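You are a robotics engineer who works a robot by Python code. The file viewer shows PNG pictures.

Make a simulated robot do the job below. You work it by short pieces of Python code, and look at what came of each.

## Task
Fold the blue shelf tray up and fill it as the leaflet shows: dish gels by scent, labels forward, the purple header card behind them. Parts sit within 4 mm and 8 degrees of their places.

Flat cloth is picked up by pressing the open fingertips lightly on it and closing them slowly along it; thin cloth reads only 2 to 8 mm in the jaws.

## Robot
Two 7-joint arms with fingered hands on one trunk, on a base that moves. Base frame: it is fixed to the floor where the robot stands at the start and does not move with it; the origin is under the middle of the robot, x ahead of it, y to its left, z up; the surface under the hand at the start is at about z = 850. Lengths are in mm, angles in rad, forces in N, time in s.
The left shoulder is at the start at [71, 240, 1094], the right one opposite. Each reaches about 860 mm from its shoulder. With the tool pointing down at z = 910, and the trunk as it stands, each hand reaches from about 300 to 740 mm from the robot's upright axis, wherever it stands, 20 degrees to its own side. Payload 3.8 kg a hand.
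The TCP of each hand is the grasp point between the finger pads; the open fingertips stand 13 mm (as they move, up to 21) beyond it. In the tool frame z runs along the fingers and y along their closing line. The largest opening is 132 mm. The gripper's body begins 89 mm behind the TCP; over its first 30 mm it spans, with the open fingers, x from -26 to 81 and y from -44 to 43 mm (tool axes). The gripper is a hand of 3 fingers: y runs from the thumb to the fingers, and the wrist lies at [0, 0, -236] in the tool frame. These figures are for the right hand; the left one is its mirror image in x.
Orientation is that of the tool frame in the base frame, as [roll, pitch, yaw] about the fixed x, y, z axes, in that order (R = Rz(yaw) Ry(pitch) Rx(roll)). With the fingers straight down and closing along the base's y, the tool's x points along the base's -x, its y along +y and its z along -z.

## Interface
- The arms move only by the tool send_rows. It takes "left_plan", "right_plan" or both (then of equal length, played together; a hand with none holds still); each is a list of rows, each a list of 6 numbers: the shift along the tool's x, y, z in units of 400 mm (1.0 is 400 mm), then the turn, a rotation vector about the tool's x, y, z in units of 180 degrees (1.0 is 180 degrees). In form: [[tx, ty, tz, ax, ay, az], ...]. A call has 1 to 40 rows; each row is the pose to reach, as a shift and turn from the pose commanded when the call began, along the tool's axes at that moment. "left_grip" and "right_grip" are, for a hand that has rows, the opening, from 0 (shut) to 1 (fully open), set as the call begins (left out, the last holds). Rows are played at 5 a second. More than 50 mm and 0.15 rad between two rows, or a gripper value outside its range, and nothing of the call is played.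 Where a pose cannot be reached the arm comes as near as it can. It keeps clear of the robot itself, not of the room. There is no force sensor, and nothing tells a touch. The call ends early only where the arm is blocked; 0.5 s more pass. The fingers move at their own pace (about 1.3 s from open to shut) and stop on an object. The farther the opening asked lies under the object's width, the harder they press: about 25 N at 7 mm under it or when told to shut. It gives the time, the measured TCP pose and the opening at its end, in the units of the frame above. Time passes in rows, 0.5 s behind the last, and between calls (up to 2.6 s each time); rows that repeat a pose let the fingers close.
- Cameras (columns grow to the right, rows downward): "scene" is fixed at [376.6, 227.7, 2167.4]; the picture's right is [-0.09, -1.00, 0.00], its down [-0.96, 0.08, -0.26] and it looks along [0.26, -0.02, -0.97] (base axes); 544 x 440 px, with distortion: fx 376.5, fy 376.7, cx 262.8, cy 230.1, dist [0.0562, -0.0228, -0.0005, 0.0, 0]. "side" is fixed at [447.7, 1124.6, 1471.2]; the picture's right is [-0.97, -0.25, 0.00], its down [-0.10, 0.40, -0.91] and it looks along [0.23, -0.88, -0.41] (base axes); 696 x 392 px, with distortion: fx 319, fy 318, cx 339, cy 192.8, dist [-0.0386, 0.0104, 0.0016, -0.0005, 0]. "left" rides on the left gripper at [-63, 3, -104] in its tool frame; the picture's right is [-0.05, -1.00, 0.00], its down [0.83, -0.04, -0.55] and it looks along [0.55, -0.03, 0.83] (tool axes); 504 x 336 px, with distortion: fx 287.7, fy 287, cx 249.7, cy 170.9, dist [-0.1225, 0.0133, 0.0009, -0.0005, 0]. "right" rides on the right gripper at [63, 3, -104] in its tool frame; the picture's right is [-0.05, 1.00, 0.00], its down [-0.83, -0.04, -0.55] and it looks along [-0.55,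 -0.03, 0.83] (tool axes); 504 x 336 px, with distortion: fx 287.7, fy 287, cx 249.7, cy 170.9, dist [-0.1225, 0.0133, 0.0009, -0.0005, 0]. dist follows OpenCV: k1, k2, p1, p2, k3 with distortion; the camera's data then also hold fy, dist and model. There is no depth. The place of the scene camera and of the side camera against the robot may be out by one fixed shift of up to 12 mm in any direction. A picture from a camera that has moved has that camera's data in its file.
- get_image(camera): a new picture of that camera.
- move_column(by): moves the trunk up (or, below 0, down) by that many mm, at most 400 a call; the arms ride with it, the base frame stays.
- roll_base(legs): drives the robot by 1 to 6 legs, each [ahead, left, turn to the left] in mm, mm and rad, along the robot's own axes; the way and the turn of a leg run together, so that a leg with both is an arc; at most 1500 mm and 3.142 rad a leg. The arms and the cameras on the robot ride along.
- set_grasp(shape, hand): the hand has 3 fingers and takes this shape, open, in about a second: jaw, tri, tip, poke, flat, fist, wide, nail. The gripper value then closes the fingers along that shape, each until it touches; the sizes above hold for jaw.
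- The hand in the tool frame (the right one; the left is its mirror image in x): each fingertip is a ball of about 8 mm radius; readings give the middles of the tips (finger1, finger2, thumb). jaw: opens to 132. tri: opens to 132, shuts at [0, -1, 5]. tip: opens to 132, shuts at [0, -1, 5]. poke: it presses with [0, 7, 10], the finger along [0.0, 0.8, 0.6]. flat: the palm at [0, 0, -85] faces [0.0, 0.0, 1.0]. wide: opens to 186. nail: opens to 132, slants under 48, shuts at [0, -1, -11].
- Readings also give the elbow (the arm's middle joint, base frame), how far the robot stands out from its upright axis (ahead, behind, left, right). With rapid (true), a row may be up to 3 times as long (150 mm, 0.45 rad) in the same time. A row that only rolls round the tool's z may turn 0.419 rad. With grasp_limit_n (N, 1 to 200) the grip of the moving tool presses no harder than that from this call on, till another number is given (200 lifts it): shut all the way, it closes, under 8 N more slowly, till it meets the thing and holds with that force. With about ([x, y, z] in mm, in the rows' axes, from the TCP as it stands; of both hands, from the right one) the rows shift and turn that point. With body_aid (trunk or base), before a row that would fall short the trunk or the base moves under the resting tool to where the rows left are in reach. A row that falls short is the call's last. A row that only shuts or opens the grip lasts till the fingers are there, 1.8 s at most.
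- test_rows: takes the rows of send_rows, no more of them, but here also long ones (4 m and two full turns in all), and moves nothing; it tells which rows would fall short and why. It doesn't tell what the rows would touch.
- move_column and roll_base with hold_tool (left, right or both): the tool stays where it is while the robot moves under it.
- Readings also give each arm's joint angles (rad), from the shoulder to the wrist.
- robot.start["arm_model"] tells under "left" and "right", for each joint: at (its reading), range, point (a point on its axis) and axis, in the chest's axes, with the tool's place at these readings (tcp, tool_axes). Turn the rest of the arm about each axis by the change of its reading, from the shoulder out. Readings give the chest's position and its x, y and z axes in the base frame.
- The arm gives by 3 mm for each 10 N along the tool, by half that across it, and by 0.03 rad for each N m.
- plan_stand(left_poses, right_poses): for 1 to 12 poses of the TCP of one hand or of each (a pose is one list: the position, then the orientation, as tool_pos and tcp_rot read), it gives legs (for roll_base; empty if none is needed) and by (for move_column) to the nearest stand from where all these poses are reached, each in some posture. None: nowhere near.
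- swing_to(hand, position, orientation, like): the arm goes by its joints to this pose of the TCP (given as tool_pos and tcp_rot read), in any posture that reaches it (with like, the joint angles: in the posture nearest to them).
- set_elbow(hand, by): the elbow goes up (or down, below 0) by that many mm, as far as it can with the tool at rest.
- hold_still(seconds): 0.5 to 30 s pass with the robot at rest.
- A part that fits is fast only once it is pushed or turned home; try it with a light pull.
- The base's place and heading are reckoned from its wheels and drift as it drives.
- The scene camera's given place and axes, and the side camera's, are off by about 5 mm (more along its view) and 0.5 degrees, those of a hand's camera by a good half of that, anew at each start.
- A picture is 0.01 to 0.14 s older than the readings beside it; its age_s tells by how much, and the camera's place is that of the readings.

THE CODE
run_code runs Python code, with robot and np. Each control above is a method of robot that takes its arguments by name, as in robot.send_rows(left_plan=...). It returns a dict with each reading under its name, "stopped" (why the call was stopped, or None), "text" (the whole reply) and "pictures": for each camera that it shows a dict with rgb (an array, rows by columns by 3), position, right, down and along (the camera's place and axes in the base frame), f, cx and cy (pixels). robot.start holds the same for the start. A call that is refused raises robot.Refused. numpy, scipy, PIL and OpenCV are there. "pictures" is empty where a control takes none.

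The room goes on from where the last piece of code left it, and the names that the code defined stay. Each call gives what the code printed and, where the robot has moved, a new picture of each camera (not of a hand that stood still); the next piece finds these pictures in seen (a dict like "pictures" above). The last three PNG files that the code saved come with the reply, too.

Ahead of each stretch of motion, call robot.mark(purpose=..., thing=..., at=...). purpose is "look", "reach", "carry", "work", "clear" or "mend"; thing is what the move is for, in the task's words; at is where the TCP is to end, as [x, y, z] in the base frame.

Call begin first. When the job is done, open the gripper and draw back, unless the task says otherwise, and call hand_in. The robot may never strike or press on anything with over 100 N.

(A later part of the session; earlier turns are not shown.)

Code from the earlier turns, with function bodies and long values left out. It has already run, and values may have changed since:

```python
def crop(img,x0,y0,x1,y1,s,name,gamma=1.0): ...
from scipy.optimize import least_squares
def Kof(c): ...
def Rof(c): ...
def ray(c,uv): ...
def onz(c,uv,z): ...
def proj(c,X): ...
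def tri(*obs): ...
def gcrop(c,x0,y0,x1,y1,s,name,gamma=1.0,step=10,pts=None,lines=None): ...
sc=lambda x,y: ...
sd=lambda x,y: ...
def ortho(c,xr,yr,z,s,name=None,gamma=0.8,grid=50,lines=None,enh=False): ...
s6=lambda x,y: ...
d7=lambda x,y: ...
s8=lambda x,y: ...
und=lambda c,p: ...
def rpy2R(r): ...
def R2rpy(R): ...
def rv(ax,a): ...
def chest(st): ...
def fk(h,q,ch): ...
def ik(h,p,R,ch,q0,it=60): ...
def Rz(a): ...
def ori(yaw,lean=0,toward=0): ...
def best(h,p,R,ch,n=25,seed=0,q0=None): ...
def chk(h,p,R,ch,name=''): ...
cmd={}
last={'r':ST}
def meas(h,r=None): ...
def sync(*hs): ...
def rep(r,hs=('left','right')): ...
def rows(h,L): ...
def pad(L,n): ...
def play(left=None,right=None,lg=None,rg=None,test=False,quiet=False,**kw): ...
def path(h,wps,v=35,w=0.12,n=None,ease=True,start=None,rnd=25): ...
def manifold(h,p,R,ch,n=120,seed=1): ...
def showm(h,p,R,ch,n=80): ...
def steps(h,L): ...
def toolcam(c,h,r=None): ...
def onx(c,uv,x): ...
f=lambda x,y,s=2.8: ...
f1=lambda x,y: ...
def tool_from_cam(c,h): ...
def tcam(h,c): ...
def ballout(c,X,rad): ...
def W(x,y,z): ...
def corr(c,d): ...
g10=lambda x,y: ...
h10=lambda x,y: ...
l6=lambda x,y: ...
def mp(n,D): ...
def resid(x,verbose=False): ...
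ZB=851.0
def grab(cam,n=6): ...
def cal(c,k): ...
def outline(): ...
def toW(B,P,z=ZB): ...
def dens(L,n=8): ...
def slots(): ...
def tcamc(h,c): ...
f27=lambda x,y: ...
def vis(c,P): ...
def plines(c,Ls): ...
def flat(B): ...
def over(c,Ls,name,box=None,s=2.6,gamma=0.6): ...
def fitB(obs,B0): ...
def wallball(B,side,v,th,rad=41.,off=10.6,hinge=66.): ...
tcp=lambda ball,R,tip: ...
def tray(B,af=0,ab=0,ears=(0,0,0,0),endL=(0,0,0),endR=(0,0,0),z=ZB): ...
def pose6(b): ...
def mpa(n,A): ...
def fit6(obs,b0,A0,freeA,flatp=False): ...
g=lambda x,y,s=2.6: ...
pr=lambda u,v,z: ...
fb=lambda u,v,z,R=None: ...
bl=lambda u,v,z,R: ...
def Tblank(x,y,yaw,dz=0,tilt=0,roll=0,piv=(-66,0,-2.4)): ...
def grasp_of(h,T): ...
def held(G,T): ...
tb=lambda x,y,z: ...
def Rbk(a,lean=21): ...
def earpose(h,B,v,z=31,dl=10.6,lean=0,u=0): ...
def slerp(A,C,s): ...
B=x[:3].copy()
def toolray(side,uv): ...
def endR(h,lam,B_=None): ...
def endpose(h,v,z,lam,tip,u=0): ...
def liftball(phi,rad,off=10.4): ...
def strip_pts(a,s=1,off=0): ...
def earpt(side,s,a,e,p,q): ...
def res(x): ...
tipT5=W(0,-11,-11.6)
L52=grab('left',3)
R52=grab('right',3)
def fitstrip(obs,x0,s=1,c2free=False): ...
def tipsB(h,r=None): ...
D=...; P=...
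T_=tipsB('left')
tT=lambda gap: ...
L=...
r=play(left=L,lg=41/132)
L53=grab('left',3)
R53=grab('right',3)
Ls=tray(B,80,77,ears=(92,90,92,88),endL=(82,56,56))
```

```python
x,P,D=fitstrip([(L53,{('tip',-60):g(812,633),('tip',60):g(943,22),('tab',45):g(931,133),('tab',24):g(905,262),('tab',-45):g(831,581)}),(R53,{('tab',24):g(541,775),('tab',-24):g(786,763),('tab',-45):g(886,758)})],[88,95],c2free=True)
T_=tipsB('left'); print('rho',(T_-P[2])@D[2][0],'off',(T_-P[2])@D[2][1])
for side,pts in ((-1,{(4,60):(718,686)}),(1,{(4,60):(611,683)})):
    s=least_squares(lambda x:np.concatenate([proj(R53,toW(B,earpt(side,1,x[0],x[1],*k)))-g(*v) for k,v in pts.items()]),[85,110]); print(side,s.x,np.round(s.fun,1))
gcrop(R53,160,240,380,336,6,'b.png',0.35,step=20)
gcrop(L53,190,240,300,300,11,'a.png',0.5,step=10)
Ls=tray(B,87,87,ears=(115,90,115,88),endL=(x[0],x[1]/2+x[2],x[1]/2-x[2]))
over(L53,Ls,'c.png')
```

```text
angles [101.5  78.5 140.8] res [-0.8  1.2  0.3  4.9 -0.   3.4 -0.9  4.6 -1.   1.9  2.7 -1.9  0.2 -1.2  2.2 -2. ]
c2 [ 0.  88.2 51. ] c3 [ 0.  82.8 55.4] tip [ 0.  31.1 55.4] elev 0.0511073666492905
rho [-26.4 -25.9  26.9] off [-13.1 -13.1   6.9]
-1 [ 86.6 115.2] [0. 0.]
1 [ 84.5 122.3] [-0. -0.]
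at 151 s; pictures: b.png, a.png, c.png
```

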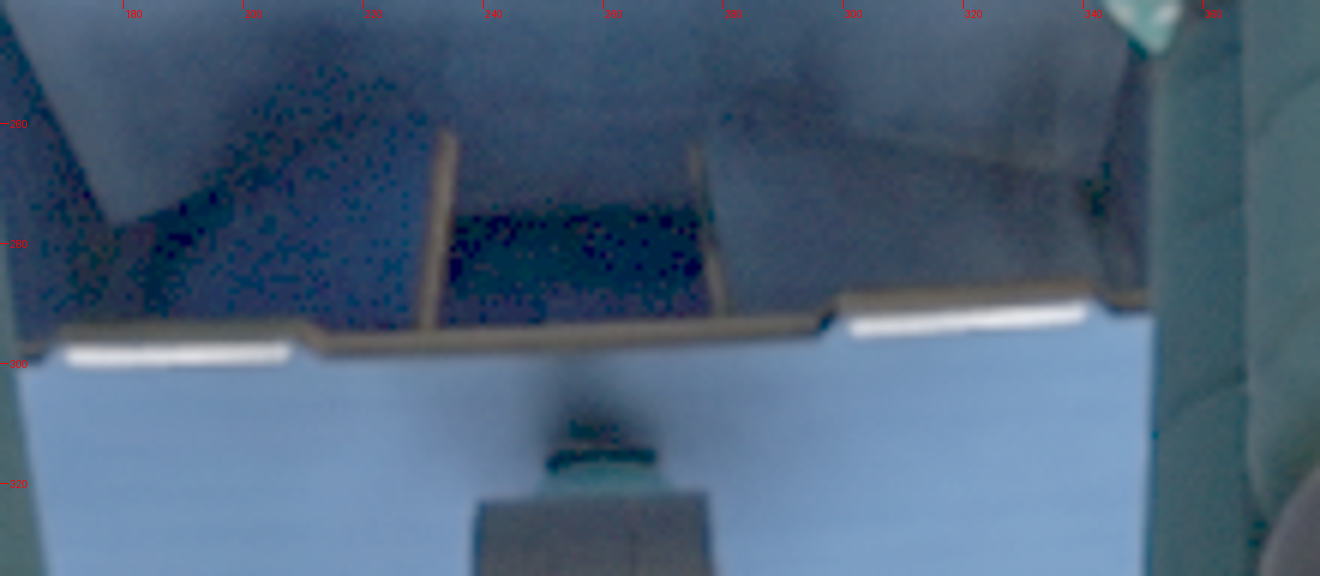

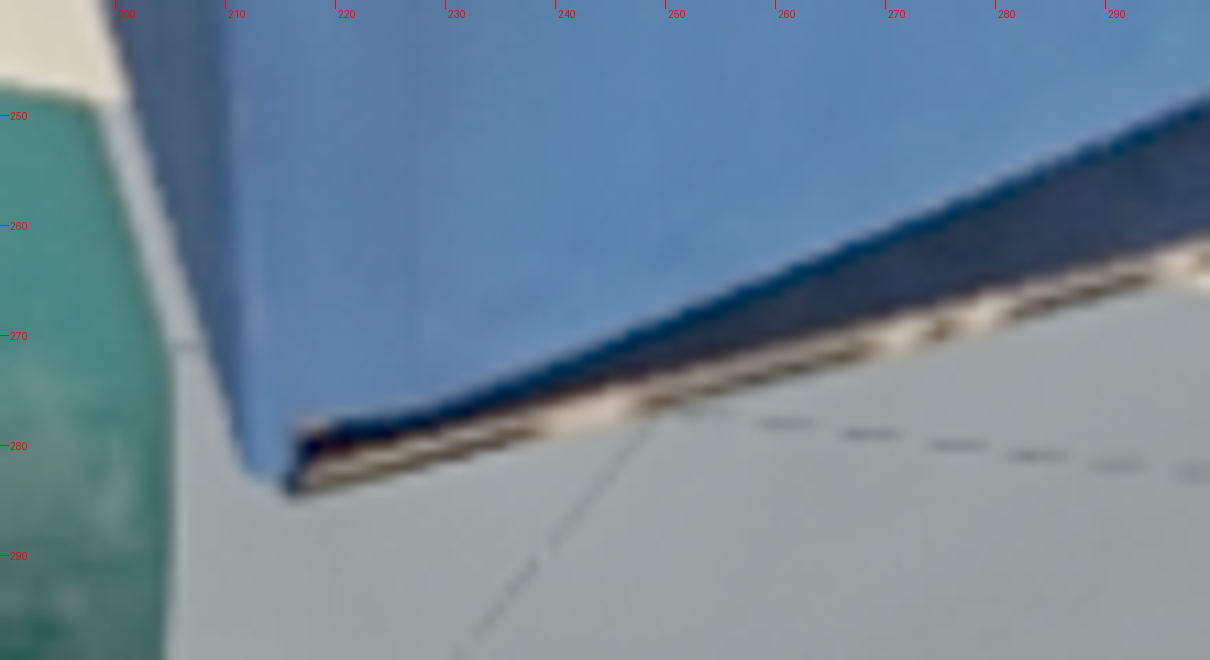

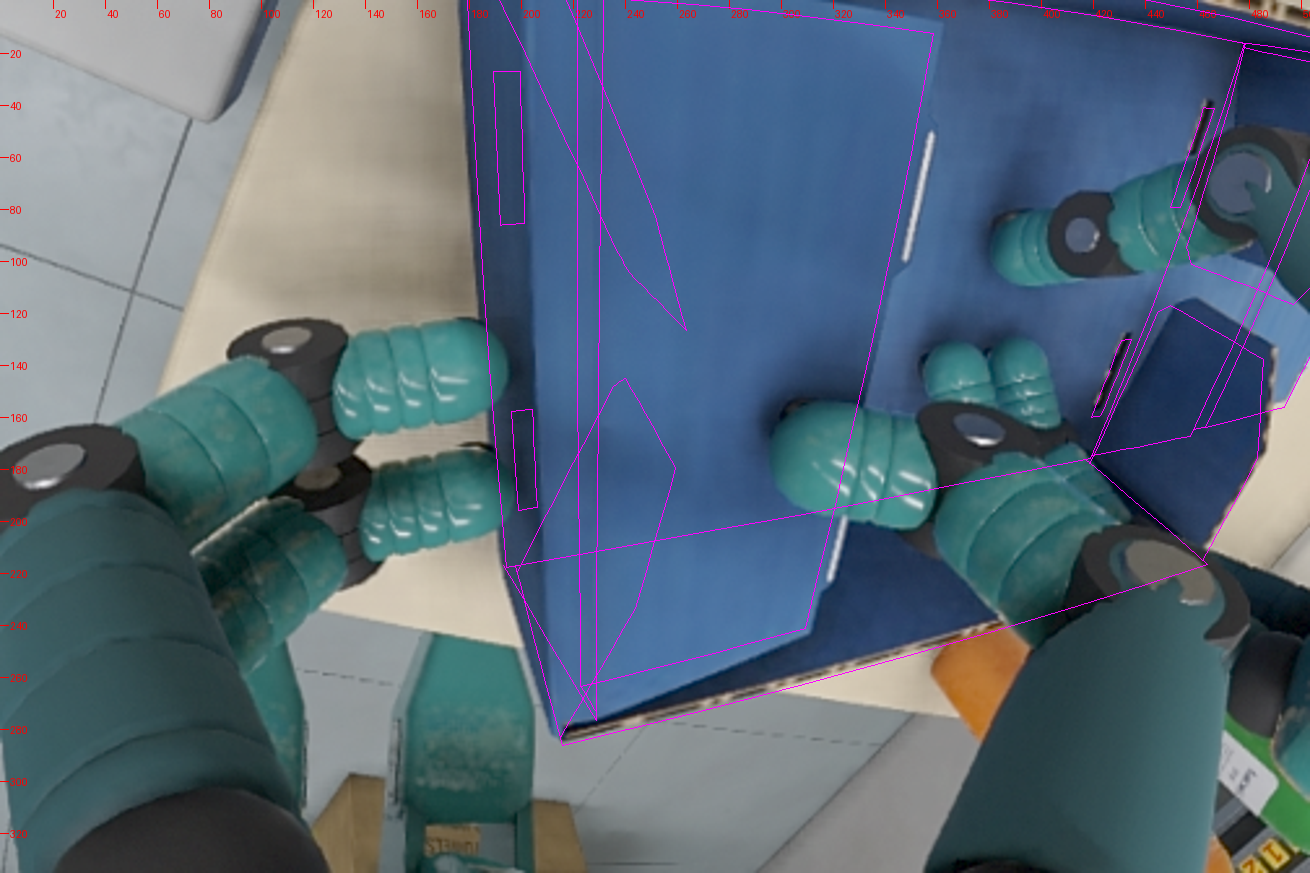

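```python
tF=lambda gap: W(0,8+gap/2,-11.2)
robot.mark(purpose='mend',thing='left ears of the blue shelf tray',at=[float(x) for x in endpose('left',112,42,32,tF(41))[0]])
L=[endpose('left',v,z,lam,tF(41)) for v,z,lam in ((112,38,21),(112.5,40,26),(112.5,41,30),(112.5,42,33),(112.5,42,33),(112.5,42,33))]
r=play(left=L); print(tipsB('left'))
L54=grab('left',3); R54=grab('right',3)
Ls=tray(B,80,77,ears=(92,90,92,88),endL=(86,44,42))
over(L54,Ls,'a.png'); over(R54,Ls,'b.png',gamma=0.45)
```

```text
t 152.7 stopped None
  left [571.4 530.6 900.8] err [-1.3 -1.   1.7] rot [ 0.2 -0.1 -0.2] gap 40.1 q [1.52, 1.04, -0.97, 2.11, -1.72, 1.14, 0.12] elb [447.9, 934.3, 1061.8]
[[ 10.8 110.8  43. ]
 [-13.5 110.3  43.2]
 [ -1.8  63.3  75.9]]
at 153 s; pictures: scene, left, side, a.png, b.png
```

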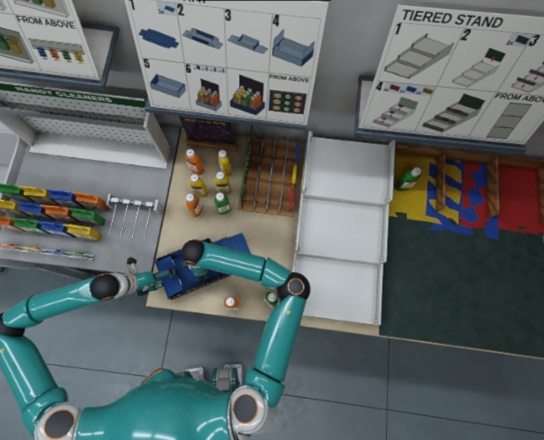

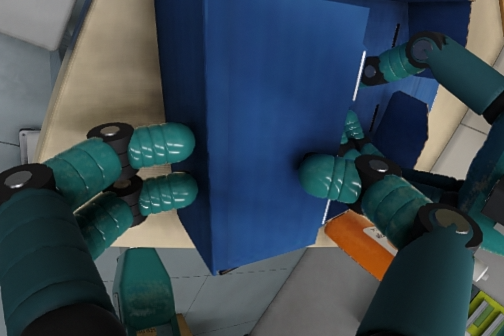

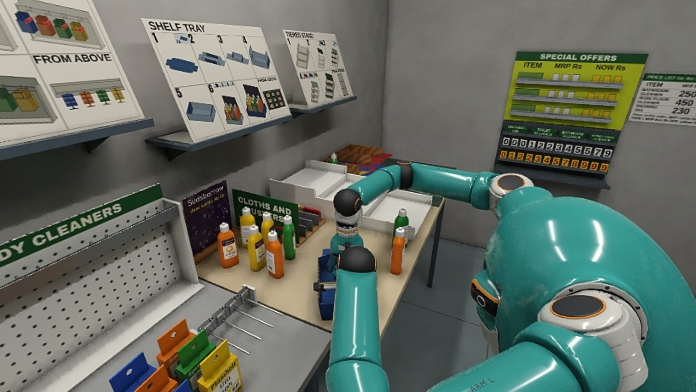

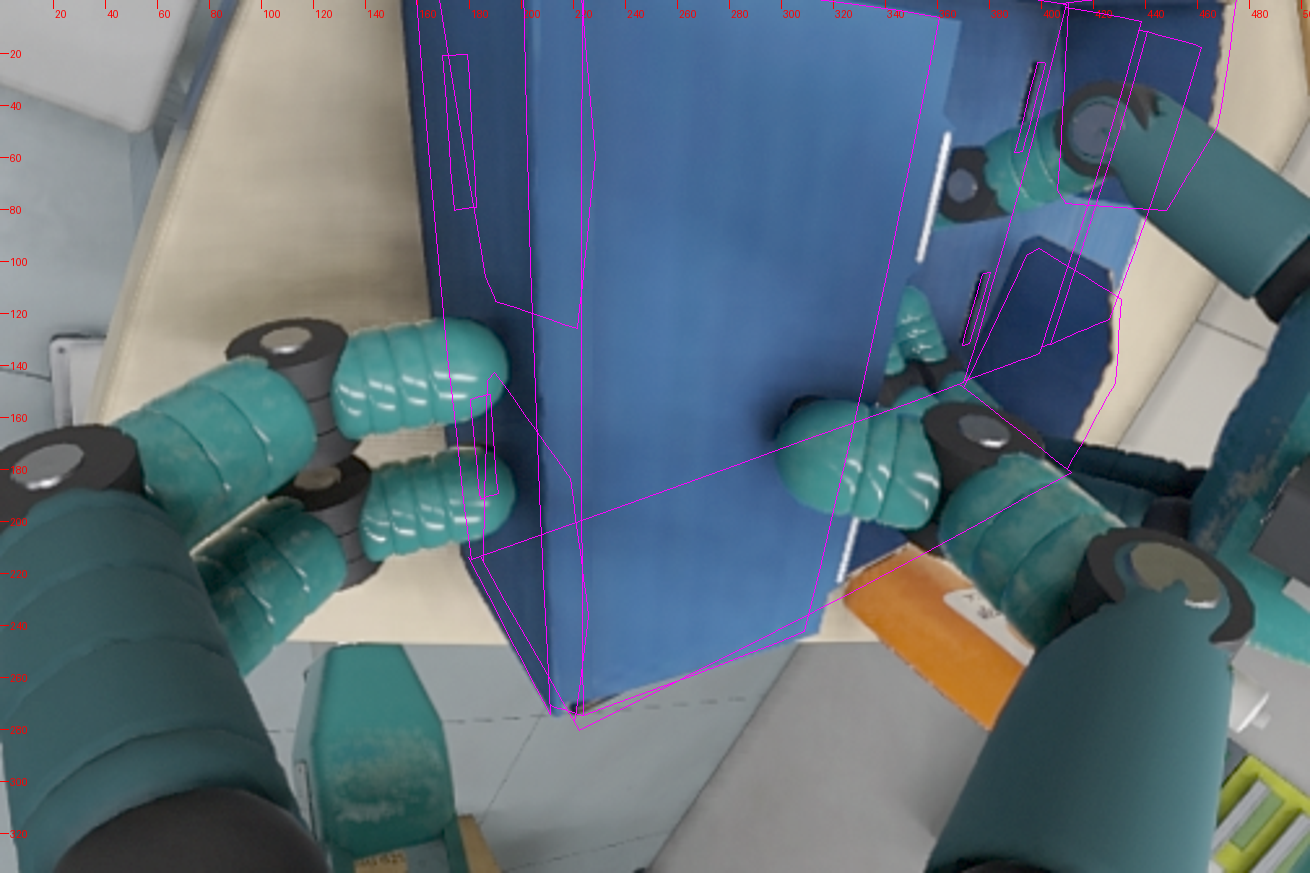

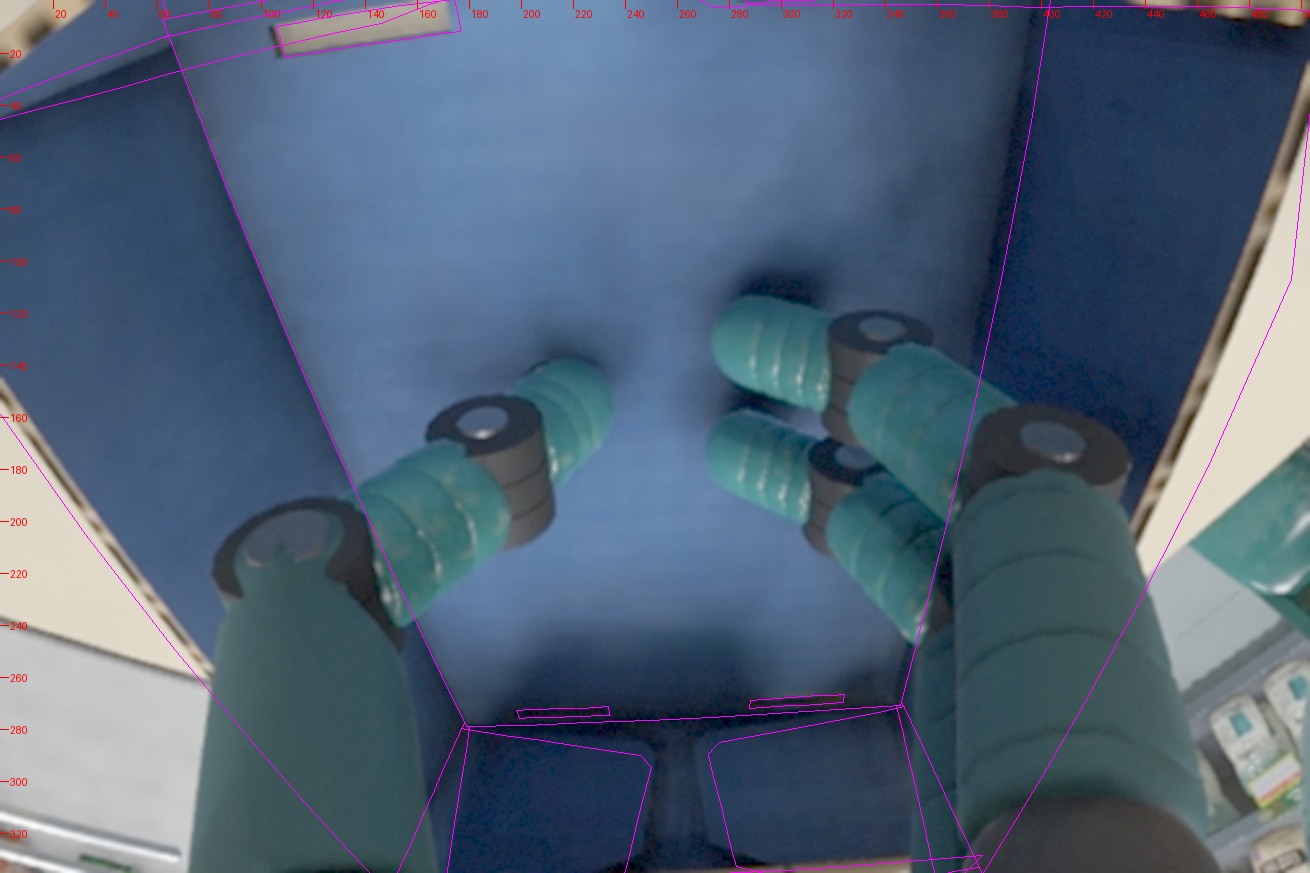

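```python
robot.mark(purpose='work',thing='left inner flap of the blue shelf tray',at=[float(x) for x in endpose('left',109,15,0,tF(10))[0]])
L=[endpose('left',v,z,lam,tF(41)) for v,z,lam in ((112.5,40,31),(112.5,37,28),(112.5,35.5,24),(112.5,34,19),(112.3,32,15),(112,29,11),(111.7,27,7),(111.5,26,5))]
r=play(left=L); print(tipsB('left'))
L55=grab('left',3); R55=grab('right',3)
Ls=tray(B,86,84,ears=(92,90,92,88),endL=(87,68,68))
over(L55,Ls,'a.png'); over(R55,Ls,'b.png',gamma=0.45)
```

```text
t 154.8 stopped None
  left [572.2 529.  870.4] err [-0.6 -2.3  2.1] rot [ 0.2 -0.   0.1] gap 40.5 q [1.77, 0.77, -1.17, 1.83, -1.65, 1.56, 0.18] elb [498.5, 839.4, 1086.6]
[[ 11.  108.9  27. ]
 [-13.3 108.3  26.9]
 [ -1.4  51.5  33.7]]
at 155 s; pictures: scene, left, side, a.png, b.png
```

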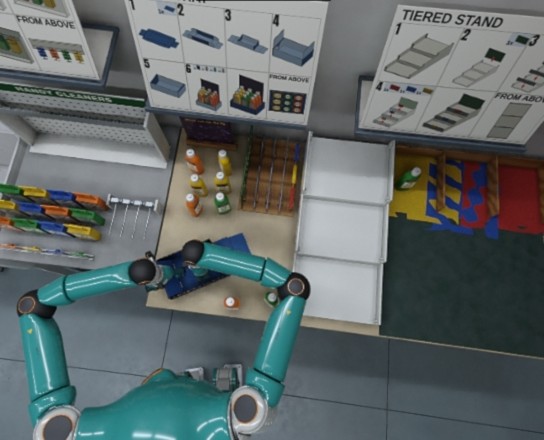

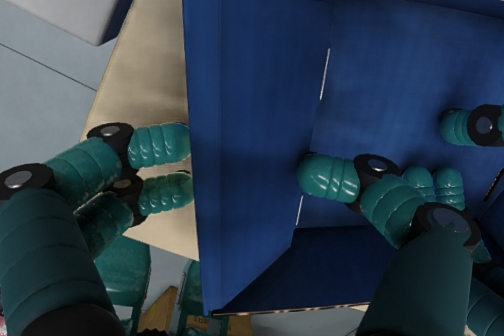

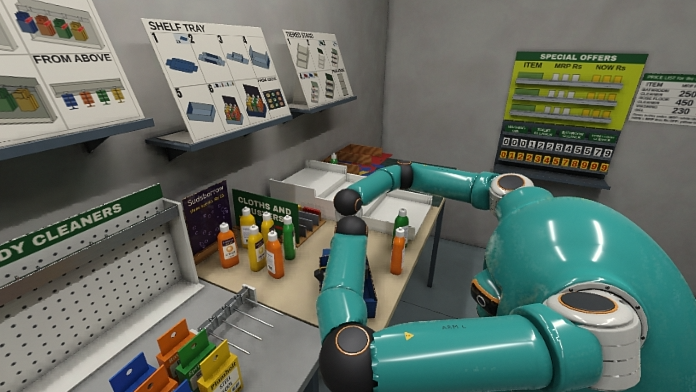

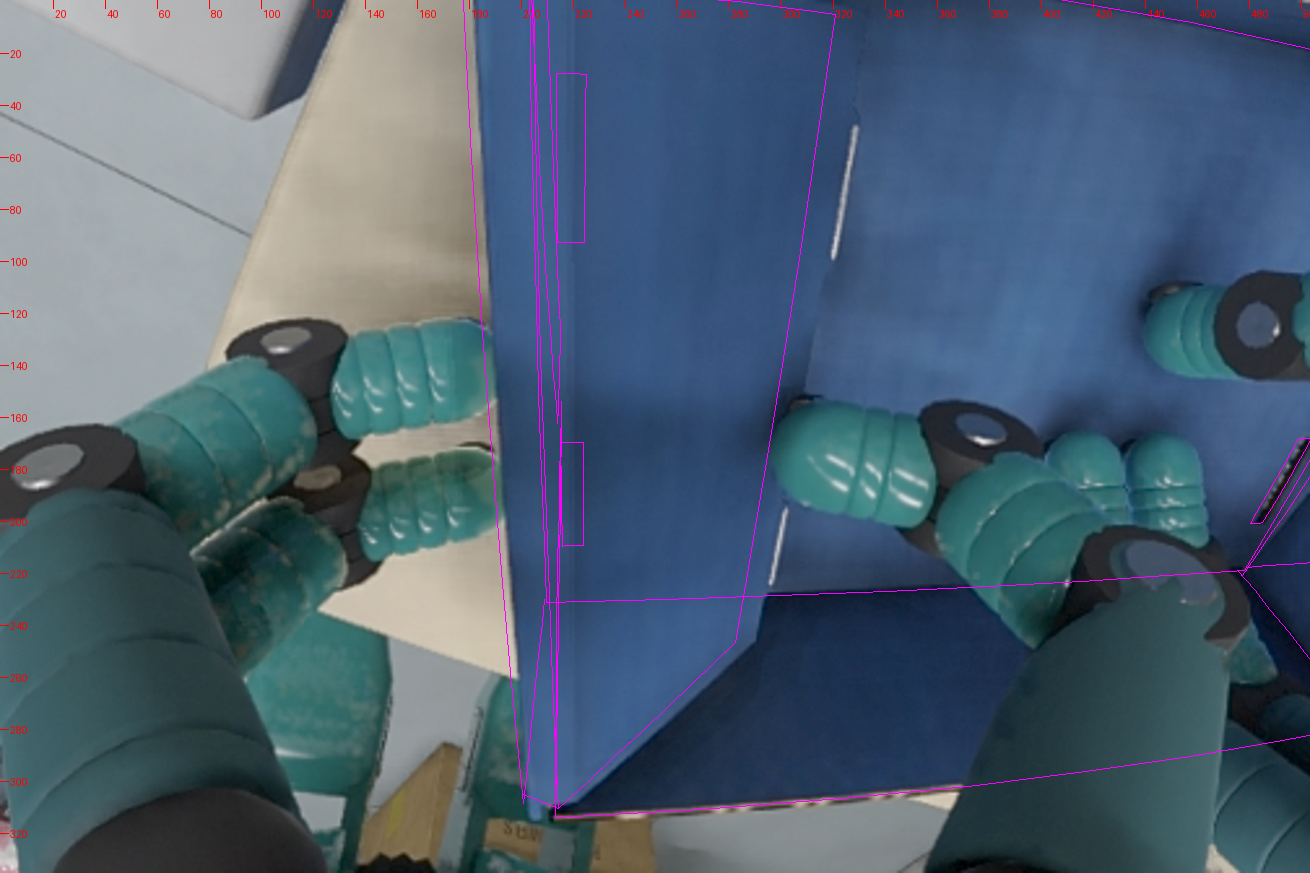

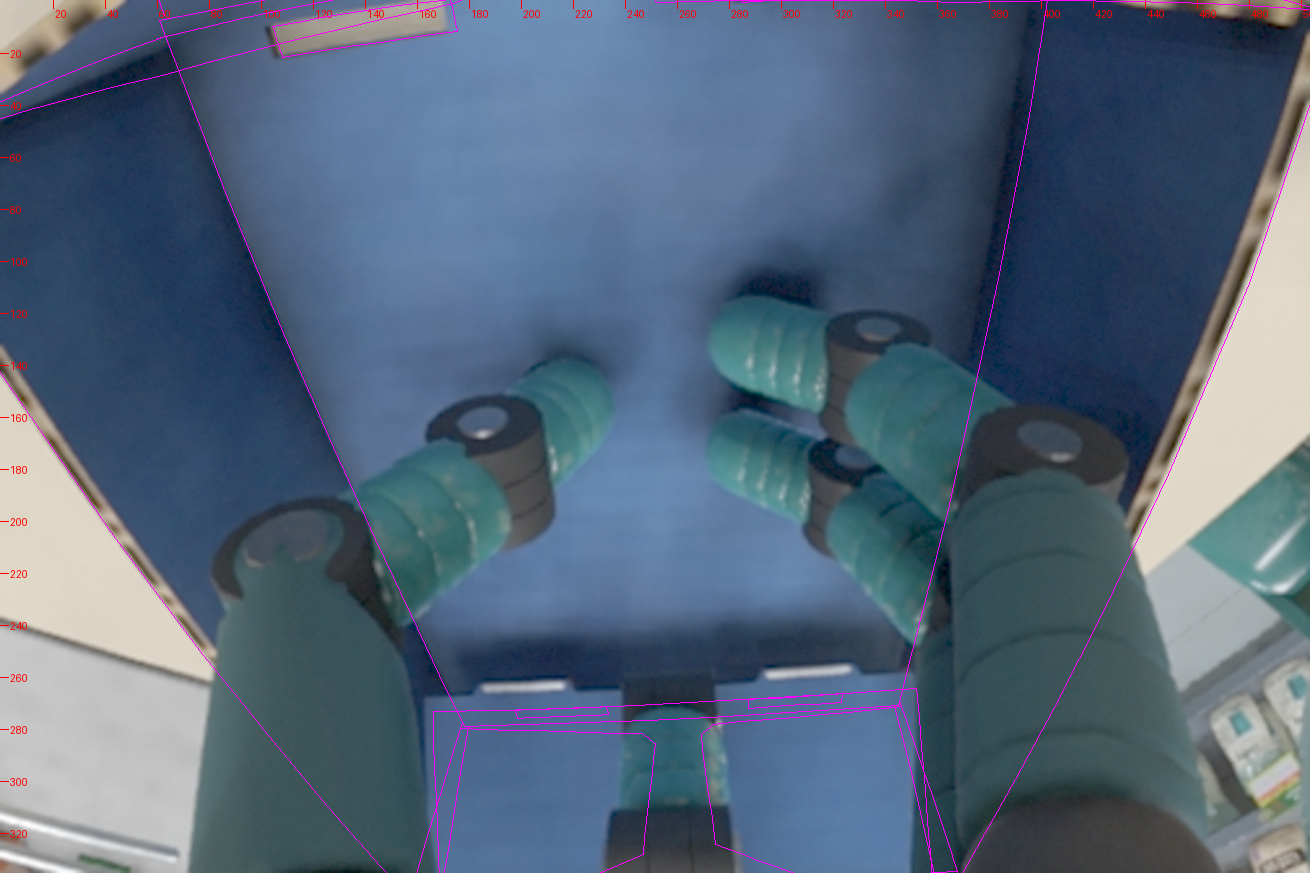

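```python
L=[endpose('left',v,z,lam,tF(25)) for v,z,lam in ((112,24,4),(112,21,2),(112,19,1))]
r=play(left=L,lg=25/132,quiet=True); print(tipsB('left'))
L56=grab('left',2); R56=grab('right',2)
L=[endpose('left',v,z,lam,tF(10)) for v,z,lam in ((111.5,18,0),(111,16.5,0),(111,16,0),(111,16,0))]
r=play(left=L,lg=0); print(tipsB('left'))
L57=grab('left',3); R57=grab('right',4)
Ls=tray(B,88,88,ears=(90,90,90,88),endL=(90,90,90))
over(L57,Ls,'a.png')
gcrop(R56,160,230,380,336,6,'b.png',0.4,step=20)
gcrop(R57,160,230,380,336,6,'c.png',0.4,step=20,lines=plines(R57,Ls[1:5]))
```

```text
[[ 10.1 109.7  20.4]
 [-13.4 109.2  20.5]
 [ -2.3  65.4  22.1]]
t 157.3 stopped None
  left [568.8 541.6 859.1] err [ 0.8 -4.8  3.3] rot [-0.6 -0.4  0. ] gap 19.4 q [1.77, 0.76, -1.2, 1.82, -1.64, 1.6, 0.18] elb [501.1, 836.5, 1084.2]
[[ 10.9 107.6  20.3]
 [-12.7 107.6  19.7]
 [ -1.   70.6  20.6]]
at 157 s; pictures: scene, left, side, a.png, b.png, c.png
```

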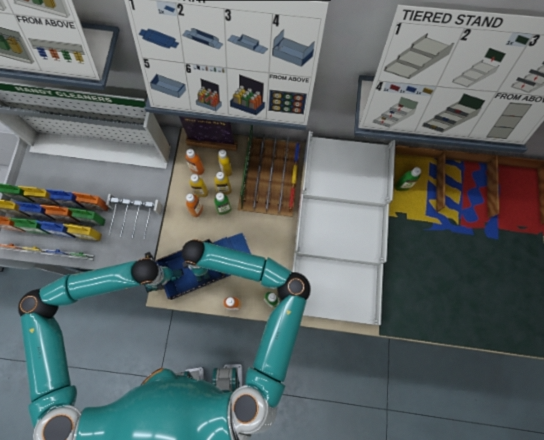

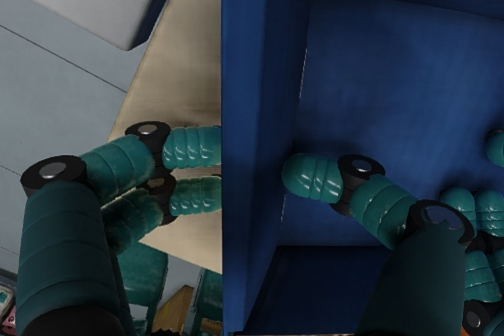

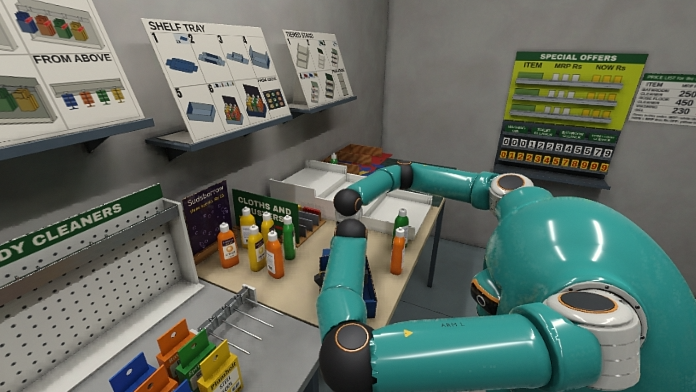

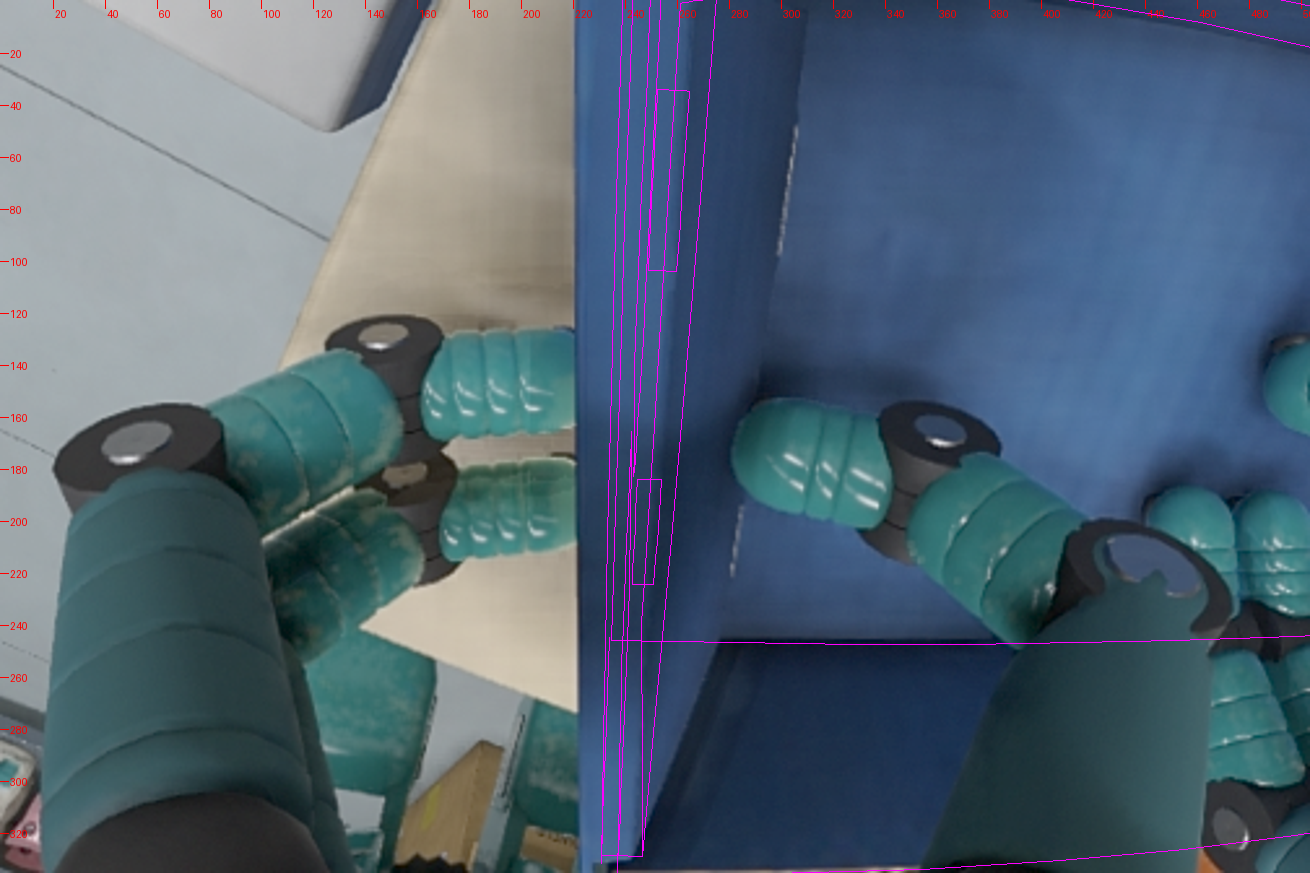

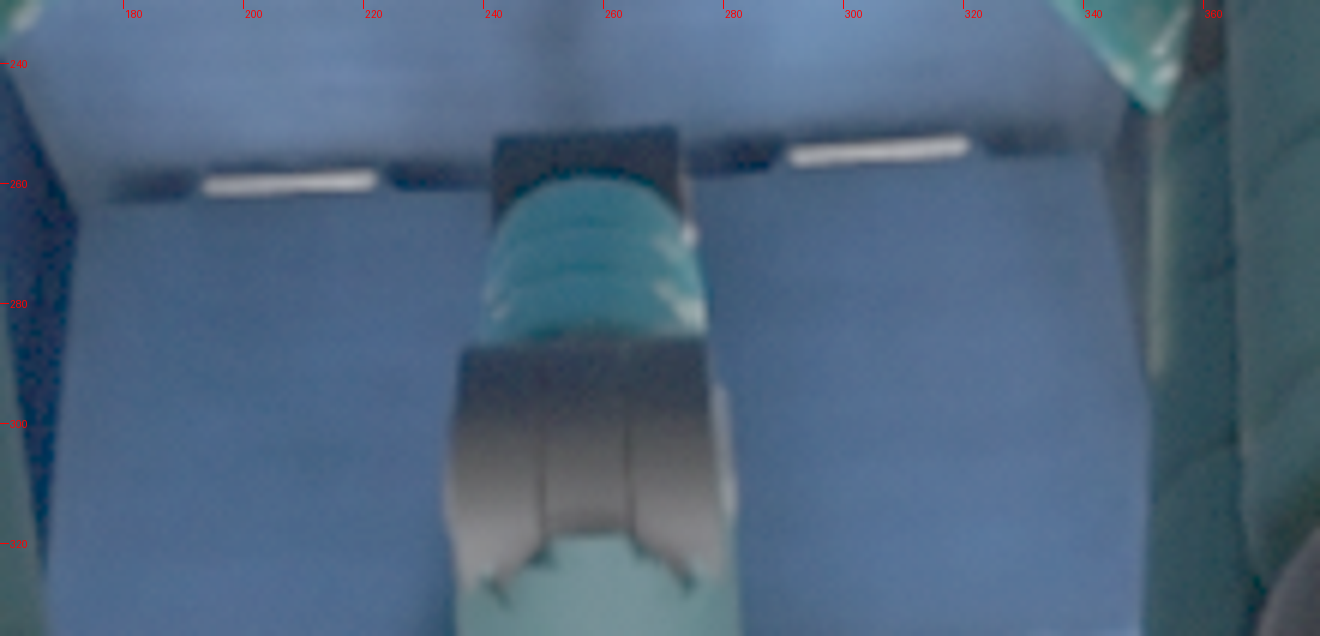

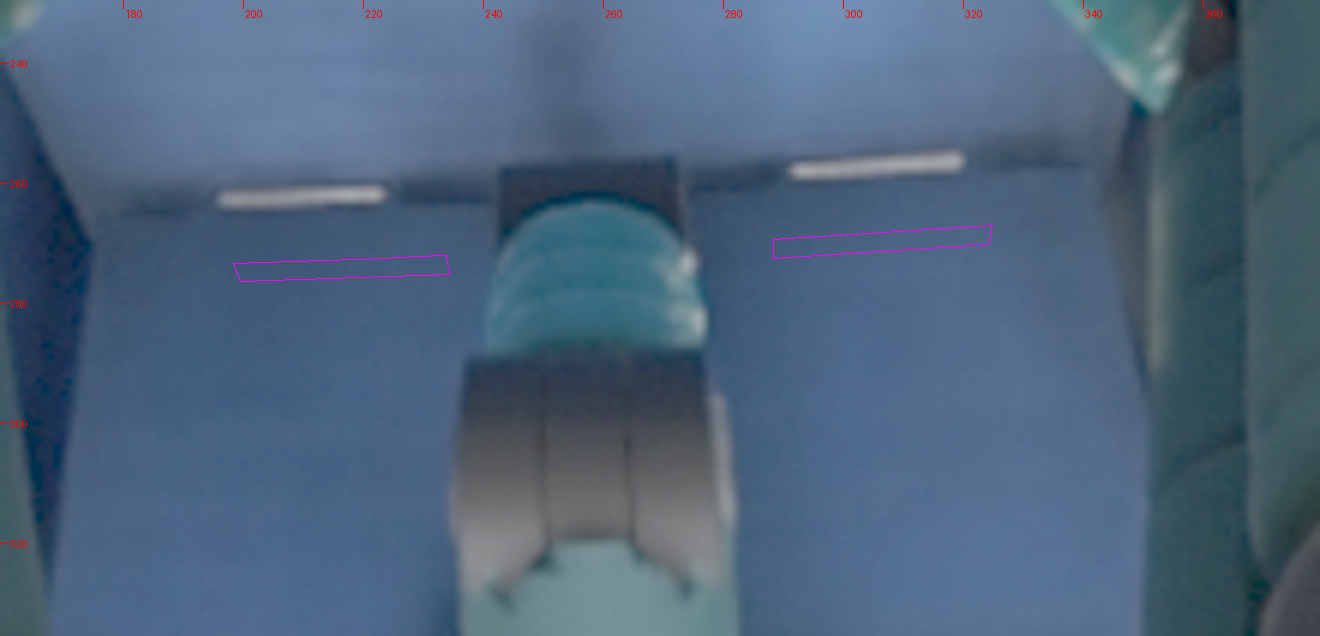

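```python
tC=W(0,-0.3,-11.4)
L=[endpose('left',v,z,lam,tC) for v,z,lam in ((98,18,3),(98,18.5,8),(98,18.5,13),(98,18.5,18),(98,18.5,21),(98,18.5,21))]
r=play(left=L,lg=0); print(tipsB('left'))
L58=grab('left',3); R58=grab('right',4)
over(L58,Ls,'a.png')
gcrop(R58,160,230,380,336,6,'c.png',0.4,step=20,lines=plines(R58,Ls[1:5]))
```

```text
t 159.0 stopped None
  left [568.6 543.2 858.3] err [-0.5  0.4 -0.4] rot [0.9 0.2 0.1] gap 8.2 q [1.6, 0.96, -1.09, 2.04, -1.73, 1.29, 0.15] elb [468.2, 907.6, 1065.7]
[[ 11.4 108.7  15.6]
 [-12.5 109.2  15.6]
 [ -1.   85.7  23.7]]
at 159 s; pictures: scene, left, side, a.png, c.png
```

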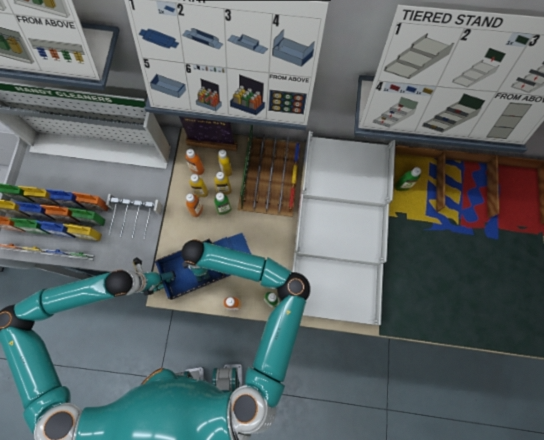

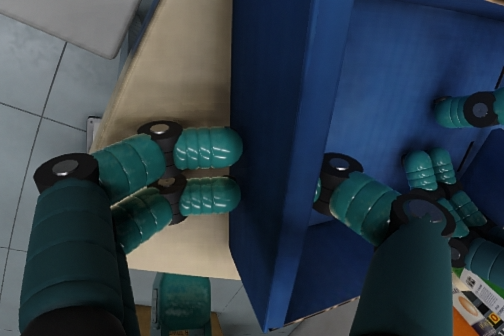

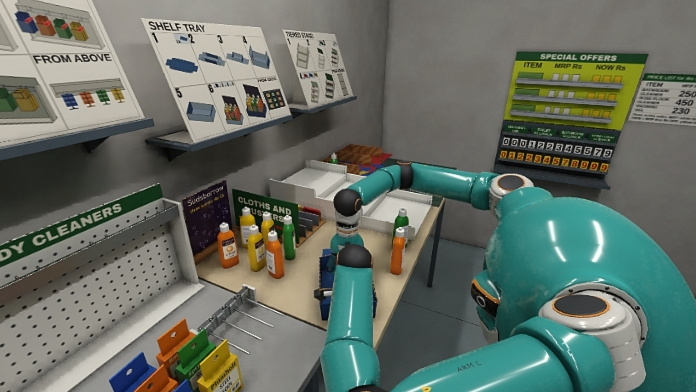

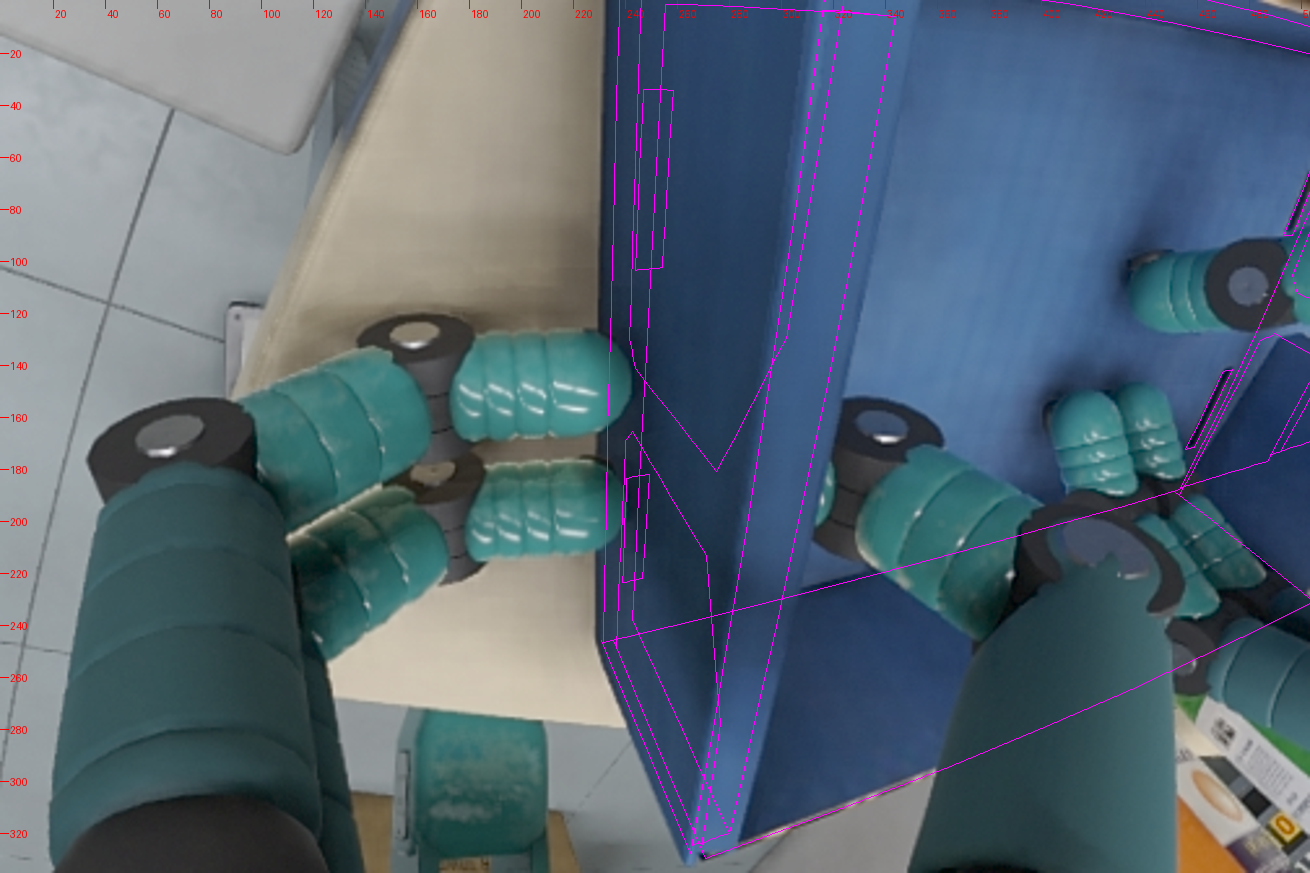

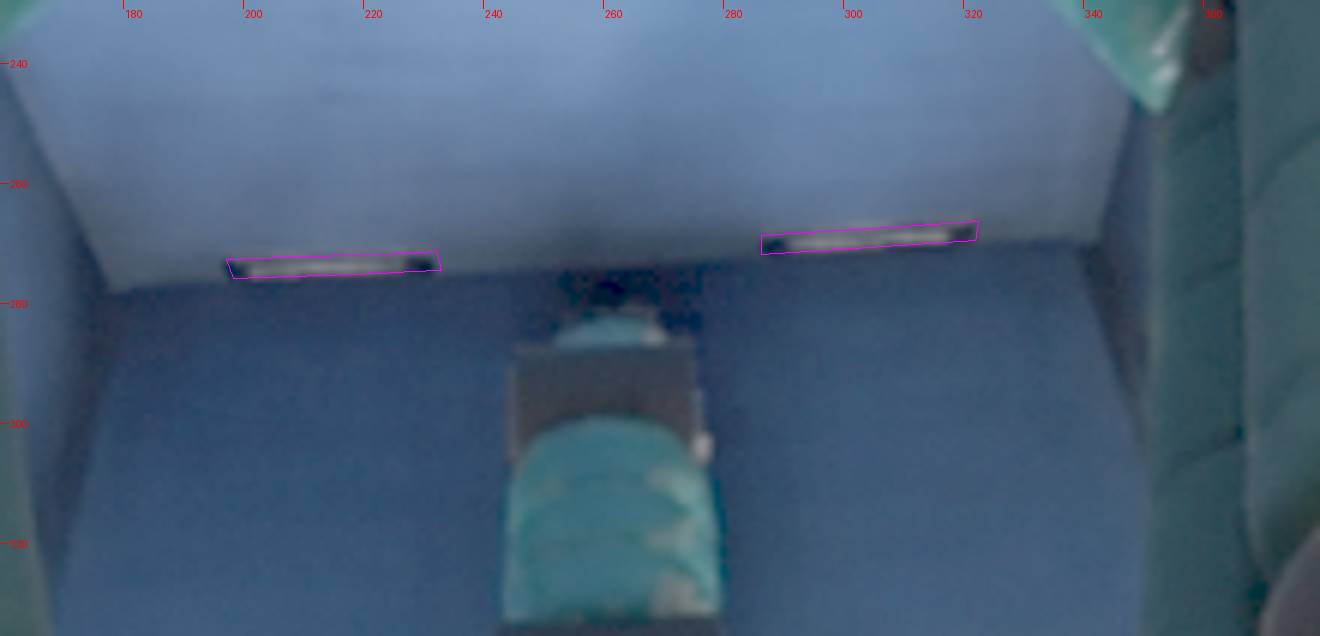

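```python
L=[endpose('left',v,z,lam,tC) for v,z,lam in ((97.5,17,17),(97.5,15.5,12),(97.5,15,8),(97.5,15,8))]
r=play(left=L,lg=0,quiet=True); print(tipsB('left'),r['left_finger_gap'])
R59=grab('right',4)
L=[endpose('left',v,z,lam,tC) for v,z,lam in ((96,17,9),(95,22,12),(94.5,27,14))]
r=play(left=L,lg=28/132); print(tipsB('left'))
L60=grab('left',3); R60=grab('right',4)
over(L60,Ls,'a.png')
gcrop(R59,160,230,380,336,6,'b.png',0.4,step=20)
gcrop(R60,160,230,380,336,6,'c.png',0.4,step=20)
```

```text
[[ 11.5 108.   18. ]
 [-12.4 108.5  18.2]
 [ -0.3  85.6  22.8]] 8.2
t 161.6 stopped None
  left [569.6 540.3 866.6] err [-0.2 -0.4 -0.3] rot [0.  0.  0.2] gap 28.5 q [1.68, 0.9, -1.12, 1.97, -1.68, 1.41, 0.16] elb [481.9, 887.7, 1076.2]
[[ 12.1 116.2  20.8]
 [-11.7 115.   21.1]
 [  0.9  72.6  32.7]]
at 162 s; pictures: scene, left, side, a.png, b.png, c.png
```

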